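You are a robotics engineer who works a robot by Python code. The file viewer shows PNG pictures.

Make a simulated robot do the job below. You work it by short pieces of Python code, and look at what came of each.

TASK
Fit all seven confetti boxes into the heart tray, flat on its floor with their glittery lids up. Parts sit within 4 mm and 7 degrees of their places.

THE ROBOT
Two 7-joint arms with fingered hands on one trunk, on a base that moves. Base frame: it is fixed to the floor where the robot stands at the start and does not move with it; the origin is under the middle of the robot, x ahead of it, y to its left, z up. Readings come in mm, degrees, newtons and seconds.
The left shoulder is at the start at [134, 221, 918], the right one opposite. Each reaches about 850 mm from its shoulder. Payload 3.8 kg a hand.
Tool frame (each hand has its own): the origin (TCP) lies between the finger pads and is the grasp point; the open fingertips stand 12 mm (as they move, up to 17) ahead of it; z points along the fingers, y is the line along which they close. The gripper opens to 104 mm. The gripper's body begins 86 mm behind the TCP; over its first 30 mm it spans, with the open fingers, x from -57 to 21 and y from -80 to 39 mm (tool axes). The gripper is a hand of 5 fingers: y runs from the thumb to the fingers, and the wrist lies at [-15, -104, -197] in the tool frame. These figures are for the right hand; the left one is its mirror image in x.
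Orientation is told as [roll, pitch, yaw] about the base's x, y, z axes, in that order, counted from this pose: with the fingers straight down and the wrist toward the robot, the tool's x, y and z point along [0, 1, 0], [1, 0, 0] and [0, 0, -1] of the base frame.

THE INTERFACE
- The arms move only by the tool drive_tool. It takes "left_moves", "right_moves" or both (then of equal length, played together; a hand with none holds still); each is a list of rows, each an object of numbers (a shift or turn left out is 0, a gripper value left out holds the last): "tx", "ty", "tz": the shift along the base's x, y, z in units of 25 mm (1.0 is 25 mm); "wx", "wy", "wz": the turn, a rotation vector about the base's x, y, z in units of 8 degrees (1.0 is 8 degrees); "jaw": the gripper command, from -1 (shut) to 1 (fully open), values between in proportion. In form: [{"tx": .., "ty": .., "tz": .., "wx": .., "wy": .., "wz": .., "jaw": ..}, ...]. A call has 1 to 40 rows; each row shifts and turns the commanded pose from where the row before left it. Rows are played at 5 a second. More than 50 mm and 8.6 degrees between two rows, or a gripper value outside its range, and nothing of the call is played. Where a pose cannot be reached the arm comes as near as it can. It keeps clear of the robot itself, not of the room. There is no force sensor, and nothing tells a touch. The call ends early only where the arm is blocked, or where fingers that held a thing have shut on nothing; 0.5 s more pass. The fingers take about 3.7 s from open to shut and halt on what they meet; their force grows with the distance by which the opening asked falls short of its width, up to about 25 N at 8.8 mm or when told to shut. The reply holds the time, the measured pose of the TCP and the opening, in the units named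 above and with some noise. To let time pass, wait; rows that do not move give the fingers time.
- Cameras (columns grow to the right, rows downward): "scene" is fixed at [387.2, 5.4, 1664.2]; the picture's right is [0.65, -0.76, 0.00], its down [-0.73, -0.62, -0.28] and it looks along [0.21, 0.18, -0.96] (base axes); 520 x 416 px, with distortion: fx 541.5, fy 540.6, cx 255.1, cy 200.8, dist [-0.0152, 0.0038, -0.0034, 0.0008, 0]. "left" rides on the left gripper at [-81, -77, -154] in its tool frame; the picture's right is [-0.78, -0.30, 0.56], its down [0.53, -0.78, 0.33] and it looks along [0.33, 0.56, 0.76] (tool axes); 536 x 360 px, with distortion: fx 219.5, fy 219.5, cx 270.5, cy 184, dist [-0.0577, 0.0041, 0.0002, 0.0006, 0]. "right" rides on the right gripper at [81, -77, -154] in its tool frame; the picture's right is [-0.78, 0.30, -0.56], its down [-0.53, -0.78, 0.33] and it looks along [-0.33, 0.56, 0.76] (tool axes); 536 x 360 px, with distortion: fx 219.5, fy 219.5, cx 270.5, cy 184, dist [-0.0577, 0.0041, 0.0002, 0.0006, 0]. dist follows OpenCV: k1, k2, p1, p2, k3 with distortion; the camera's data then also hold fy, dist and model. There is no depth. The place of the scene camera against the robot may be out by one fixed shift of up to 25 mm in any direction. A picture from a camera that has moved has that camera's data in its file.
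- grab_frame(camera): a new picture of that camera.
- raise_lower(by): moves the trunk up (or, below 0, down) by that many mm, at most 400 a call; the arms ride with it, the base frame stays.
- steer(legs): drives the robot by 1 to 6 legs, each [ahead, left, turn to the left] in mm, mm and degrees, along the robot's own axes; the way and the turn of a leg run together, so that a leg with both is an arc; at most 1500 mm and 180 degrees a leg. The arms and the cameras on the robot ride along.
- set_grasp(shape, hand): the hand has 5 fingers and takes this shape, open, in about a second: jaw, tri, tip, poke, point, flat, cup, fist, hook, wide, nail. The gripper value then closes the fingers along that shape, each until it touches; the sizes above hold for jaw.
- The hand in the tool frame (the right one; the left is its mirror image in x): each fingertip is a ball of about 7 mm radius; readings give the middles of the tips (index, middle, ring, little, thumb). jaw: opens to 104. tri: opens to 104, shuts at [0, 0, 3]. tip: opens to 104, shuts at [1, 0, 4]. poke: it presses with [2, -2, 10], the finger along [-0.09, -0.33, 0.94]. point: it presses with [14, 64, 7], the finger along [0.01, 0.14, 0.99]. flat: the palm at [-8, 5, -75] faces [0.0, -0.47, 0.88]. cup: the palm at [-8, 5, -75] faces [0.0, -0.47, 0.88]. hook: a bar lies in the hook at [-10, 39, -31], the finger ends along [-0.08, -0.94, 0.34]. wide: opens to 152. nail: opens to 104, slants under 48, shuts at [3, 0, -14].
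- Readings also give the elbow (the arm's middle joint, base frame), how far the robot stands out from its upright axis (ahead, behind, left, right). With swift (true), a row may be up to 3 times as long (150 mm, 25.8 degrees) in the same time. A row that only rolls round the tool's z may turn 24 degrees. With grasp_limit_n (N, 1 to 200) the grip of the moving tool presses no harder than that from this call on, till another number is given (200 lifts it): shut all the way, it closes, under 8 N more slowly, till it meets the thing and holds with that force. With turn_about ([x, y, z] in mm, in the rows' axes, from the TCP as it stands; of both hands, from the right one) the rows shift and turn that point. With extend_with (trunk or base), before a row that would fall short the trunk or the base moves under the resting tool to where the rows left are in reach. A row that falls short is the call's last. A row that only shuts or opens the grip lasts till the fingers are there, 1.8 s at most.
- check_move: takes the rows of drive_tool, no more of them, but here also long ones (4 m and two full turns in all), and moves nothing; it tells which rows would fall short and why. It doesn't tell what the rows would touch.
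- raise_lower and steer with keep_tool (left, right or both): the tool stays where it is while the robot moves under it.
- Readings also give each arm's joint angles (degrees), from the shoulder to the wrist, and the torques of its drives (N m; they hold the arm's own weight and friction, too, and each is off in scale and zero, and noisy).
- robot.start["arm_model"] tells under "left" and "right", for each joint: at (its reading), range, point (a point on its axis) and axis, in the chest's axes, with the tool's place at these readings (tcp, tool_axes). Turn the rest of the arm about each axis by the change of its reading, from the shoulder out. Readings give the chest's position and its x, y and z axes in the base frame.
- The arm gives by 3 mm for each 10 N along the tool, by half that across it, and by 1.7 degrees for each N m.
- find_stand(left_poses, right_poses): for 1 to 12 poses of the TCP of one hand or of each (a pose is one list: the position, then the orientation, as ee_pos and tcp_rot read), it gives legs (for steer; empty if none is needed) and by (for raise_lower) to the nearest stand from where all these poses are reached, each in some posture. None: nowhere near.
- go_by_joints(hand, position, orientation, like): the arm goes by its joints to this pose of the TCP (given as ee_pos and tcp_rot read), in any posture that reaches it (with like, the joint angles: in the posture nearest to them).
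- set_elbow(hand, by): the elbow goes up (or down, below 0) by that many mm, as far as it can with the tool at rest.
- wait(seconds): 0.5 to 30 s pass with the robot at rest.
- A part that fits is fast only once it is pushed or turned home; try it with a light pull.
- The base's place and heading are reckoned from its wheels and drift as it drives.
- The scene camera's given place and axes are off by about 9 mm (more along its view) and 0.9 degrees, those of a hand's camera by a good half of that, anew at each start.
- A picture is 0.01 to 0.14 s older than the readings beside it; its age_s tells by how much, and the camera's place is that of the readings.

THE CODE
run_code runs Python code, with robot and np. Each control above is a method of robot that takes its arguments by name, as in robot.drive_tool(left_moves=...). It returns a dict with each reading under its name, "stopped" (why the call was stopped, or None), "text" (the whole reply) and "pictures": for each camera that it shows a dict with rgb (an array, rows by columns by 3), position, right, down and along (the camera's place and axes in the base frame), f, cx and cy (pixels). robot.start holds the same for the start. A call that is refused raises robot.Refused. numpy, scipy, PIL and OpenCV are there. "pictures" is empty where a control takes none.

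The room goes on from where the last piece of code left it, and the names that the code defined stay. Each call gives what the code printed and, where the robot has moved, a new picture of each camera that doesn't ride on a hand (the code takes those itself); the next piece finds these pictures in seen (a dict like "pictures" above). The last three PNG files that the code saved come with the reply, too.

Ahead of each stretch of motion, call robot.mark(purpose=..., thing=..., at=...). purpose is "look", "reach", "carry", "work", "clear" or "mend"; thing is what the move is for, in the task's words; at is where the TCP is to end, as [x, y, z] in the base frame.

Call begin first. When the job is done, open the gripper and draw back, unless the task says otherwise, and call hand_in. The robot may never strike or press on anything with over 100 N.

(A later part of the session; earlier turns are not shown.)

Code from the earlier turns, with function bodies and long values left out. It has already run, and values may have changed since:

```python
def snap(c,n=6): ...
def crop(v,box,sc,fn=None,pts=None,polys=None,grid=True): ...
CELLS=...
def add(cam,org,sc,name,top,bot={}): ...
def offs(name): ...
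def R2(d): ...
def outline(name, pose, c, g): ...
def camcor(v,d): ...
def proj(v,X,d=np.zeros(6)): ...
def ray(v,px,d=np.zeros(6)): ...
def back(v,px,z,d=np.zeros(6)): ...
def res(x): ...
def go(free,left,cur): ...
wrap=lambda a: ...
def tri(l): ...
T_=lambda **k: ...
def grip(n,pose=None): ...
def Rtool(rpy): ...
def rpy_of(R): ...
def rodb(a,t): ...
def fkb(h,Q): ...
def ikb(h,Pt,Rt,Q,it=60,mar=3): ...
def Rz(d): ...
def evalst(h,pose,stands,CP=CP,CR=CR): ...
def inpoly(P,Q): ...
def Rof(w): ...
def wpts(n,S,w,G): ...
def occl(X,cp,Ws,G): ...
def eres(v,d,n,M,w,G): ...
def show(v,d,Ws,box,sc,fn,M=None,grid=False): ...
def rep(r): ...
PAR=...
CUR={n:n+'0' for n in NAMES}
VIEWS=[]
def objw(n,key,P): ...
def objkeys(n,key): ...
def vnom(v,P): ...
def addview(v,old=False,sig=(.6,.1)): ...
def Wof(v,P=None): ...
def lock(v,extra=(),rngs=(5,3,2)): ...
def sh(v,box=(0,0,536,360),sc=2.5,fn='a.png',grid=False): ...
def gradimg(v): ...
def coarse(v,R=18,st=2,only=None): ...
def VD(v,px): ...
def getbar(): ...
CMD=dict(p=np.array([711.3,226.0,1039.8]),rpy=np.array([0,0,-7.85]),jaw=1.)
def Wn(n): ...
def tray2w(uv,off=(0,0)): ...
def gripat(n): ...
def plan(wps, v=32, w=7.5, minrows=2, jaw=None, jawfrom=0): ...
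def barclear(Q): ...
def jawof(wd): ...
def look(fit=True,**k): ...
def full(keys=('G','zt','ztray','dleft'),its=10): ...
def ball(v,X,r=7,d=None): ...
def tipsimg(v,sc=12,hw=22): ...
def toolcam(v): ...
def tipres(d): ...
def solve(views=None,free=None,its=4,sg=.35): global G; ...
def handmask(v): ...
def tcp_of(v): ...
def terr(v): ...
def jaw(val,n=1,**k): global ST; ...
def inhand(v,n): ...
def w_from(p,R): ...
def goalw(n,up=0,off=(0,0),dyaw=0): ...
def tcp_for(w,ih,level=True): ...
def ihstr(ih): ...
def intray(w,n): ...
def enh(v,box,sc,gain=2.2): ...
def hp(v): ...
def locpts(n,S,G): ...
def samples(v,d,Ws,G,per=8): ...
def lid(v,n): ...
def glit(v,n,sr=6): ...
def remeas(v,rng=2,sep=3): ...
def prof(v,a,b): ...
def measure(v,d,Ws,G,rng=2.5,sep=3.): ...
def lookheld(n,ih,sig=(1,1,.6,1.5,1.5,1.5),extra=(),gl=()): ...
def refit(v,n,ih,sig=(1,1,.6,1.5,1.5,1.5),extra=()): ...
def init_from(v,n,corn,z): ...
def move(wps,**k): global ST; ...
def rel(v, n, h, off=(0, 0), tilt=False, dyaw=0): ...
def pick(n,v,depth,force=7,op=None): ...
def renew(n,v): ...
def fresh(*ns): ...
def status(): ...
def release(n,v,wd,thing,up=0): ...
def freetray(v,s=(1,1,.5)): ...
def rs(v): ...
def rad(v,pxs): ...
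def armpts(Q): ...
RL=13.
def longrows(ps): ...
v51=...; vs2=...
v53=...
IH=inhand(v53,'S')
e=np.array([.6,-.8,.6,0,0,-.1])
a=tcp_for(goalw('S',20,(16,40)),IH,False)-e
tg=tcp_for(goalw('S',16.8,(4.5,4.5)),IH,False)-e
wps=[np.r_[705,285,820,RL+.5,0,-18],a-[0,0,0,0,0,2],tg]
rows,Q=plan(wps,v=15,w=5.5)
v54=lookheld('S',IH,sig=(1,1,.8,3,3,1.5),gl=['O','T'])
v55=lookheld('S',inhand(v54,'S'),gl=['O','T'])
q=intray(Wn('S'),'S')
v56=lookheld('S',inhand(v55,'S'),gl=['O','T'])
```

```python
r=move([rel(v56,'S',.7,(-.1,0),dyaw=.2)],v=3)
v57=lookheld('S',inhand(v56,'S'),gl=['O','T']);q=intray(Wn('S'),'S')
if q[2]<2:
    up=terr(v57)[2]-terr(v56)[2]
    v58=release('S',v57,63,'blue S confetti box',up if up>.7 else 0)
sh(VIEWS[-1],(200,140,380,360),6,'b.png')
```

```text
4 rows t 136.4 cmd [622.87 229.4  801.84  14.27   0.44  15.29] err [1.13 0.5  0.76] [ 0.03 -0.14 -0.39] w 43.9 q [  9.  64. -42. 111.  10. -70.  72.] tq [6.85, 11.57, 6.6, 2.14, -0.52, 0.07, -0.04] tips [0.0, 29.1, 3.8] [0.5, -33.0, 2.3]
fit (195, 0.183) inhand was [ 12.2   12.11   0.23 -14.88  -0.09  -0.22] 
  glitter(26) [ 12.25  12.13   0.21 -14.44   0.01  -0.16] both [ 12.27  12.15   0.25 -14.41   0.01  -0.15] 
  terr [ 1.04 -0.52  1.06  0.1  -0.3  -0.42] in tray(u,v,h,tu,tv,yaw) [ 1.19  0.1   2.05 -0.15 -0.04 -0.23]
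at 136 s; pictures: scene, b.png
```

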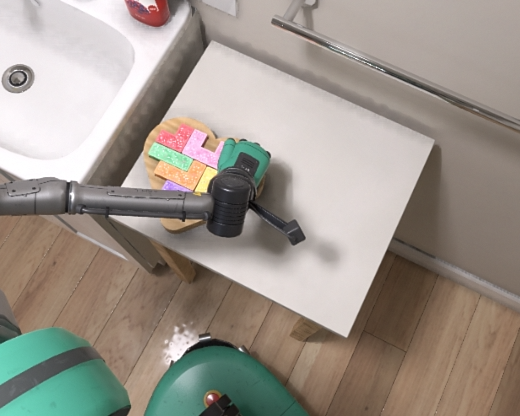

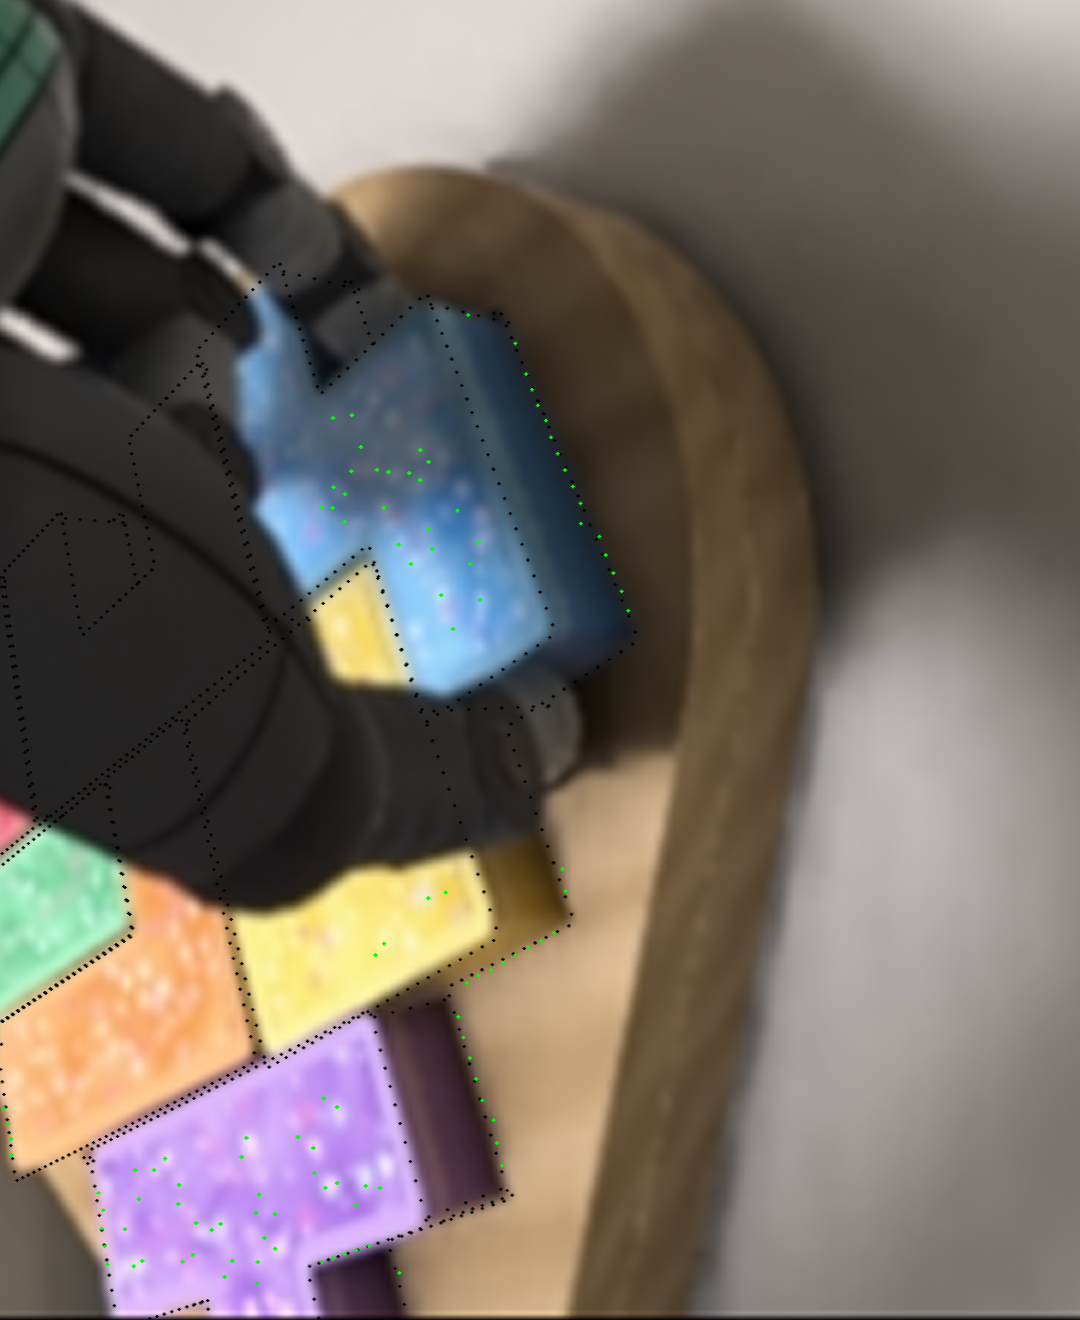

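```python
v58=release('S',v57,63,'blue S confetti box')
sh(VIEWS[-1],(200,140,380,360),6,'b.png')
```

```text
jaw None 137.9 [624.3, 230.1, 802.8] [14.3, 0.3, 14.9] w 66.2 [0.6, 38.8, 4.6] [0.4, -39.8, 2.6]
((126, 0.123), array([ 0.78,  0.3 , -0.04, -0.09,  0.03, -0.07])) placed [ 0.71  0.72  0.    0.    0.   -0.21]
free fit [ 0.67  0.52  0.37 -0.04  0.62 -0.12]
at 138 s; pictures: scene, b.png
```

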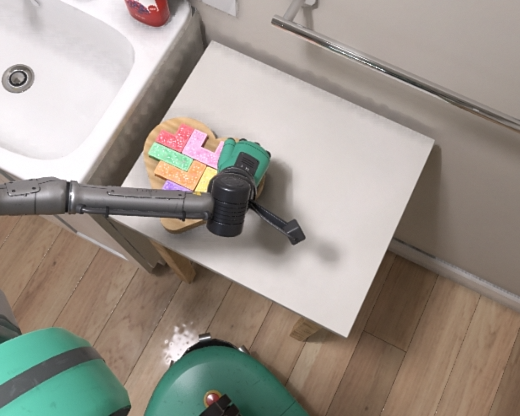

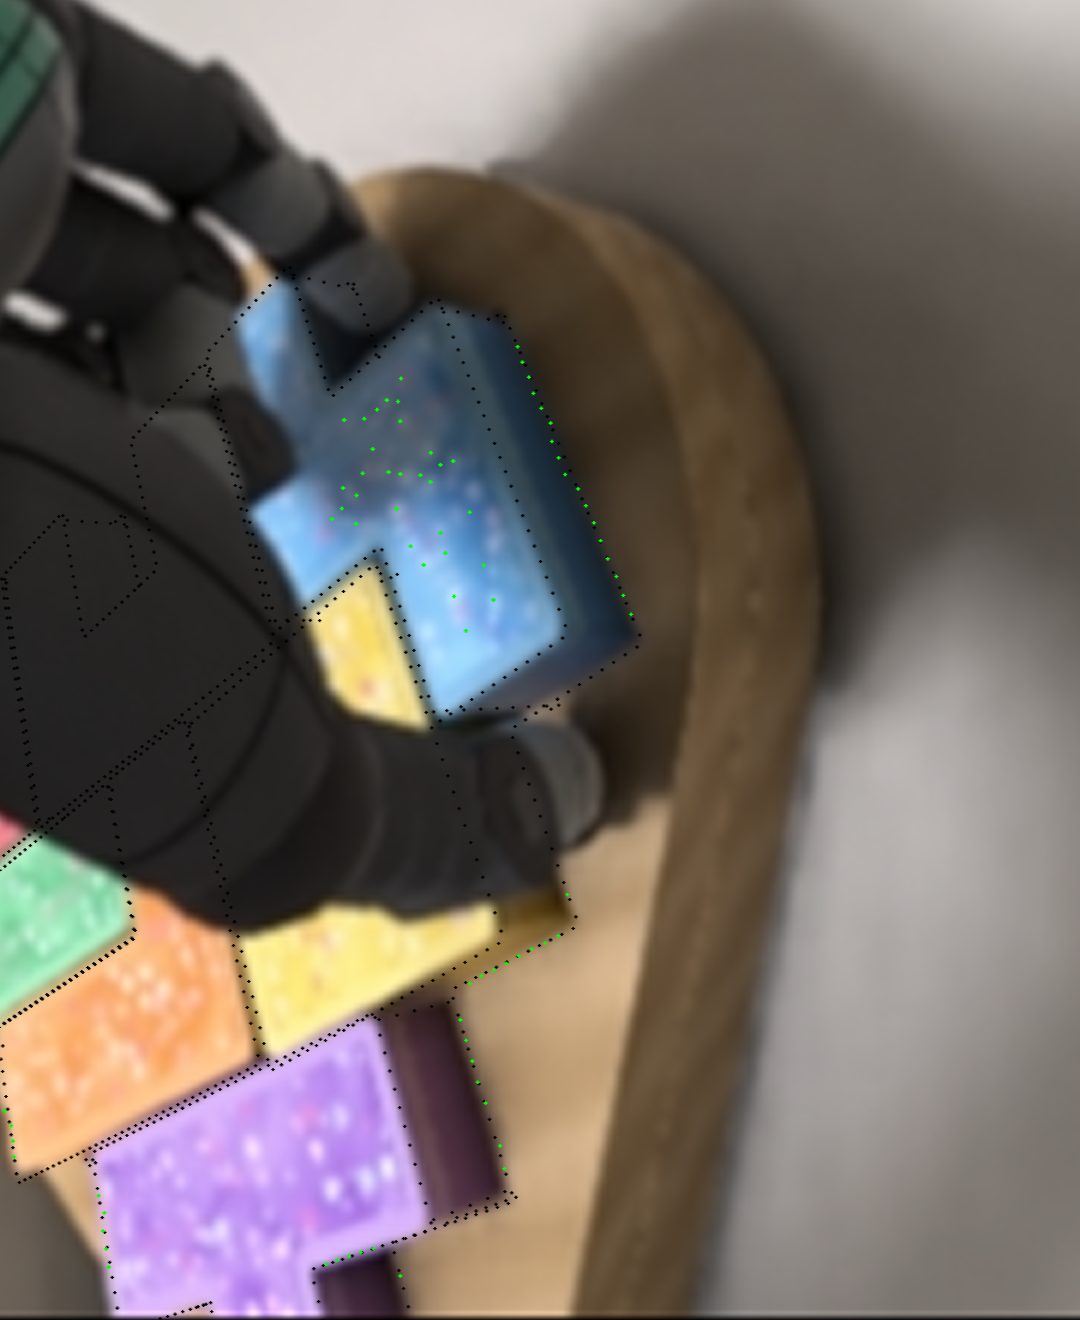

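```python
p=CMD['p'].copy();rp=CMD['rpy'].copy();end=np.r_[480,378,1000,0,0,-10.]
wps=[np.r_[p+[0,-1,24],rp],np.r_[p+[-10,25,52],10,0,10],np.r_[550,325,905,2,0,-3]]
ck=robot.check_move(left_moves=longrows(wps+[end]));print(ck['text'])
if 'every row is in reach' in ck['text']:
    robot.mark(purpose='clear',thing='heart tray with the confetti boxes',at=end[:3].tolist())
    r=move(wps,v=26,jaw=1,jawfrom=3)
    v59=look(False)
    r=move([end],v=30)
    v60=look(False);vs3=addview(snap('scene',8))
    fin=[v59,v60,vs3];v59['gl']=list(CELLS)
    for v in fin[:2]: print(lock(v))
    kt=freetray(None);ks=[]
    for n in CELLS: k=n+'hfin';PAR[k]=Wn(n).copy();CUR[n]=k;ks.append(k)
    for v in fin: v['objs']=dict(CUR)
    for it in range(2):
        for v in fin: remeas(v,1.5,2.5)
        o=solve(fin,ks+[v59['key'],v60['key'],kt],8)
    for n in CELLS: print(n,'u,v,h,tilt,tilt,yaw',intray(Wn(n),n),'sd',o[0][CUR[n]])
    print('tray moved',PAR[kt]-PAR['tray0'])
    crop(vs3,(110,0,310,250),5,'a.png',grid=False);crop(v59,(0,0,536,360),2.5,'b.png',grid=False)
```

```text
every row is in reach
left fingertips at the last pose, as now bent (base frame): [[519.0, 371.0, 998.0], [478.0, 388.0, 1049.0], [479.0, 404.0, 1058.0], [479.0, 415.0, 1065.0], [441.0, 385.0, 998.0]]
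9 rows t 140.2 cmd [550. 325. 905.   2.   0.  -3.] err [-0.7  0.7  1.2] [ 0.   0.  -0.3] w 96.8 q [ 13. 117. -61. 126.   2. -17. 103.] tq [4.08, 15.06, 4.84, -0.9, -0.09, -0.19, -0.06] tips [0.2, 56.8, 3.8] [0.3, -59.1, 1.8]
6 rows t 142.6 cmd [ 480.  378. 1000.    0.    0.  -10.] err [0.7 0.  2.2] [ 0.  -0.1 -0.4] w 96.8 q [ 34. 140. -79. 129.  -5.  12. 101.] tq [0.88, 12.62, 4.83, -1.9, 0.22, -0.04, 0.04] tips [0.2, 56.8, 3.8] [0.3, -59.1, 1.8]
((835, 0.275), array([-1.53,  0.32, -0.7 , -0.16, -0.25,  0.05]))
((136, 0.093), array([-1.7 , -0.53, -1.45, -0.03, -0.25,  0.14]))
S u,v,h,tilt,tilt,yaw [ 0.88  0.88 -1.06  0.29 -0.23  0.24] sd [0.27 0.2  0.62 0.41 0.38 0.19]
T u,v,h,tilt,tilt,yaw [ 0.12 -0.18 -0.65  0.42 -0.36  0.04] sd [0.17 0.21 0.55 0.43 0.65 0.13]
I u,v,h,tilt,tilt,yaw [-0.91 -0.39 -0.88 -1.73 -0.57  0.21] sd [0.45 0.42 1.06 0.7  1.01 0.36]
L u,v,h,tilt,tilt,yaw [-1.29  1.56 -2.04  1.02  0.55 -0.13] sd [0.22 0.22 0.58 0.57 0.53 0.21]
O u,v,h,tilt,tilt,yaw [-0.26 -1.05  0.18 -0.36 -0.38  1.51] sd [0.31 0.19 0.71 0.5  0.44 0.16]
U u,v,h,tilt,tilt,yaw [ 0.07  0.83 -1.71 -0.75 -0.76 -0.74] sd [0.26 0.22 0.59 0.31 0.3  0.18]
V u,v,h,tilt,tilt,yaw [-1.1   1.65 -0.97  0.47  1.12  0.13] sd [0.33 0.38 0.83 0.56 0.46 0.27]
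tray moved [-0.35 -0.31  0.14]
at 144 s; pictures: scene, a.png, b.png
```

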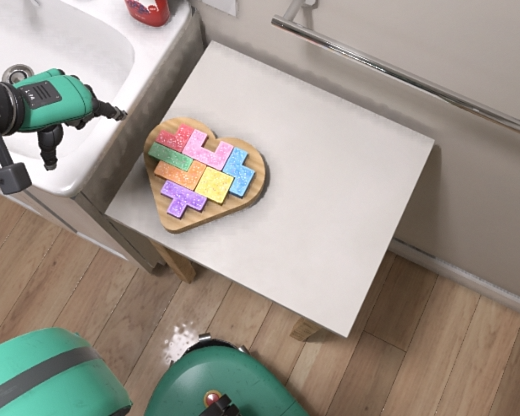

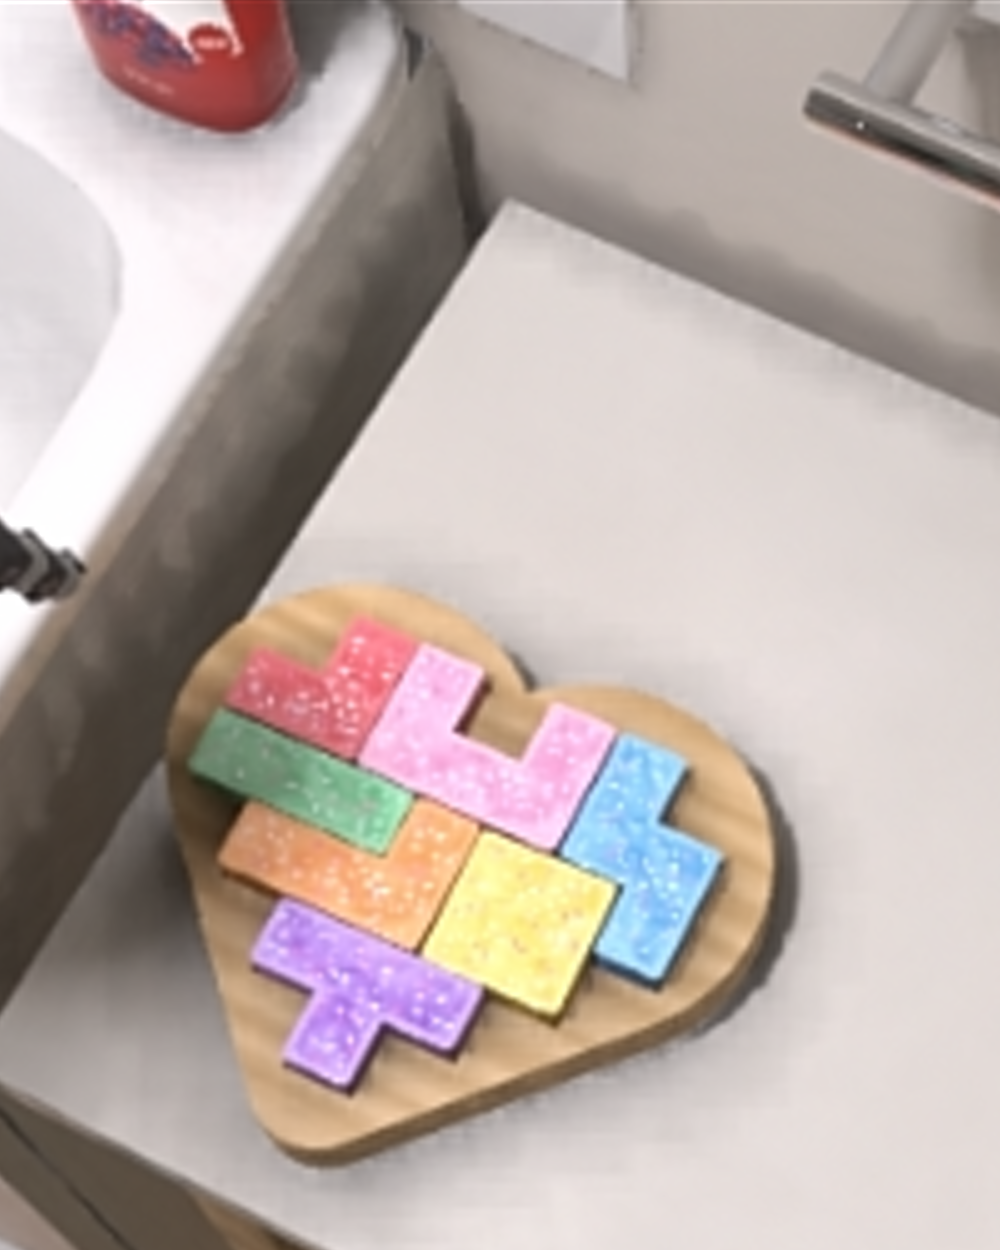

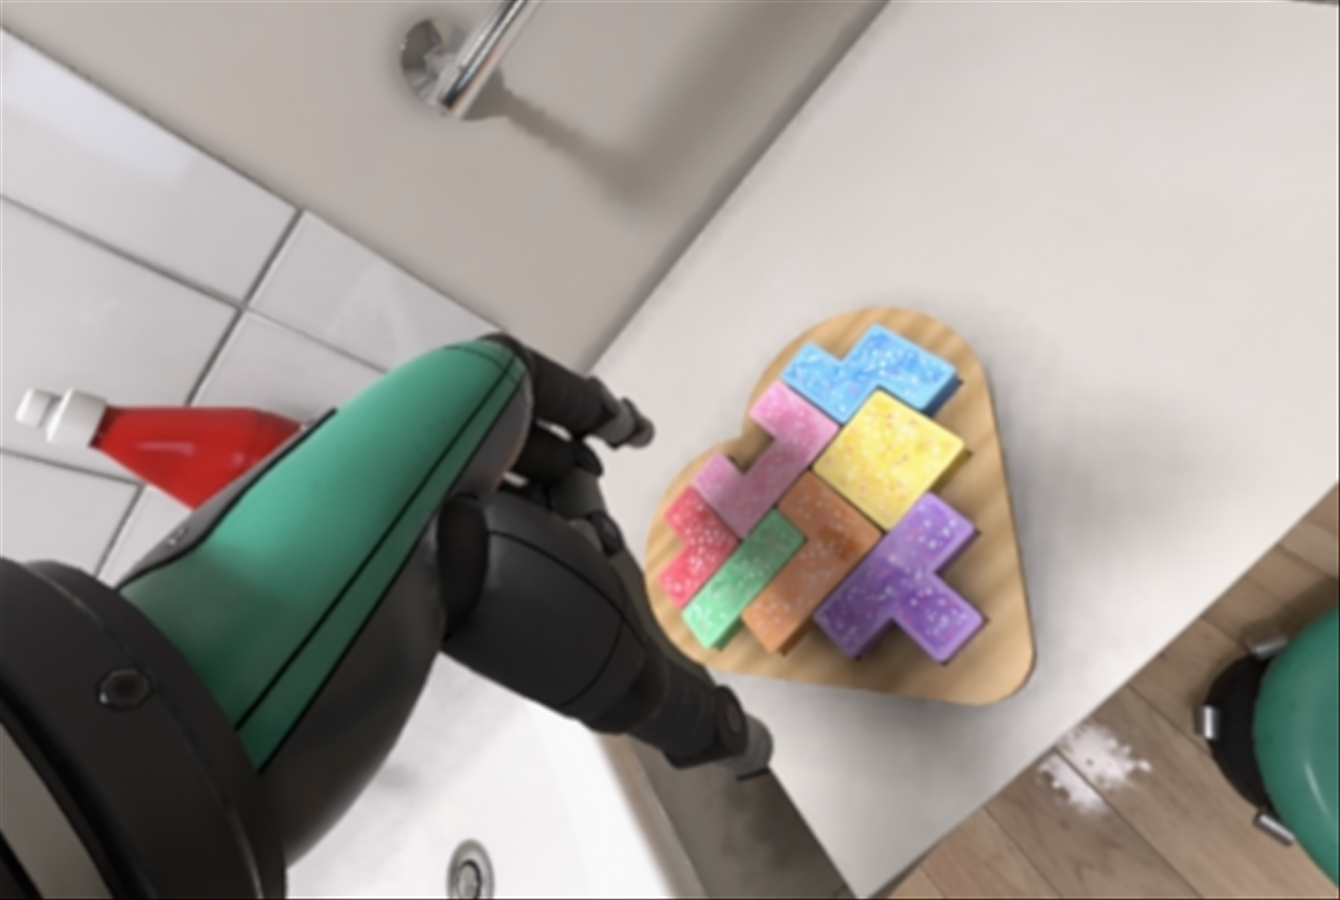

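Request:
hand_in()

```text
Handed in.
```

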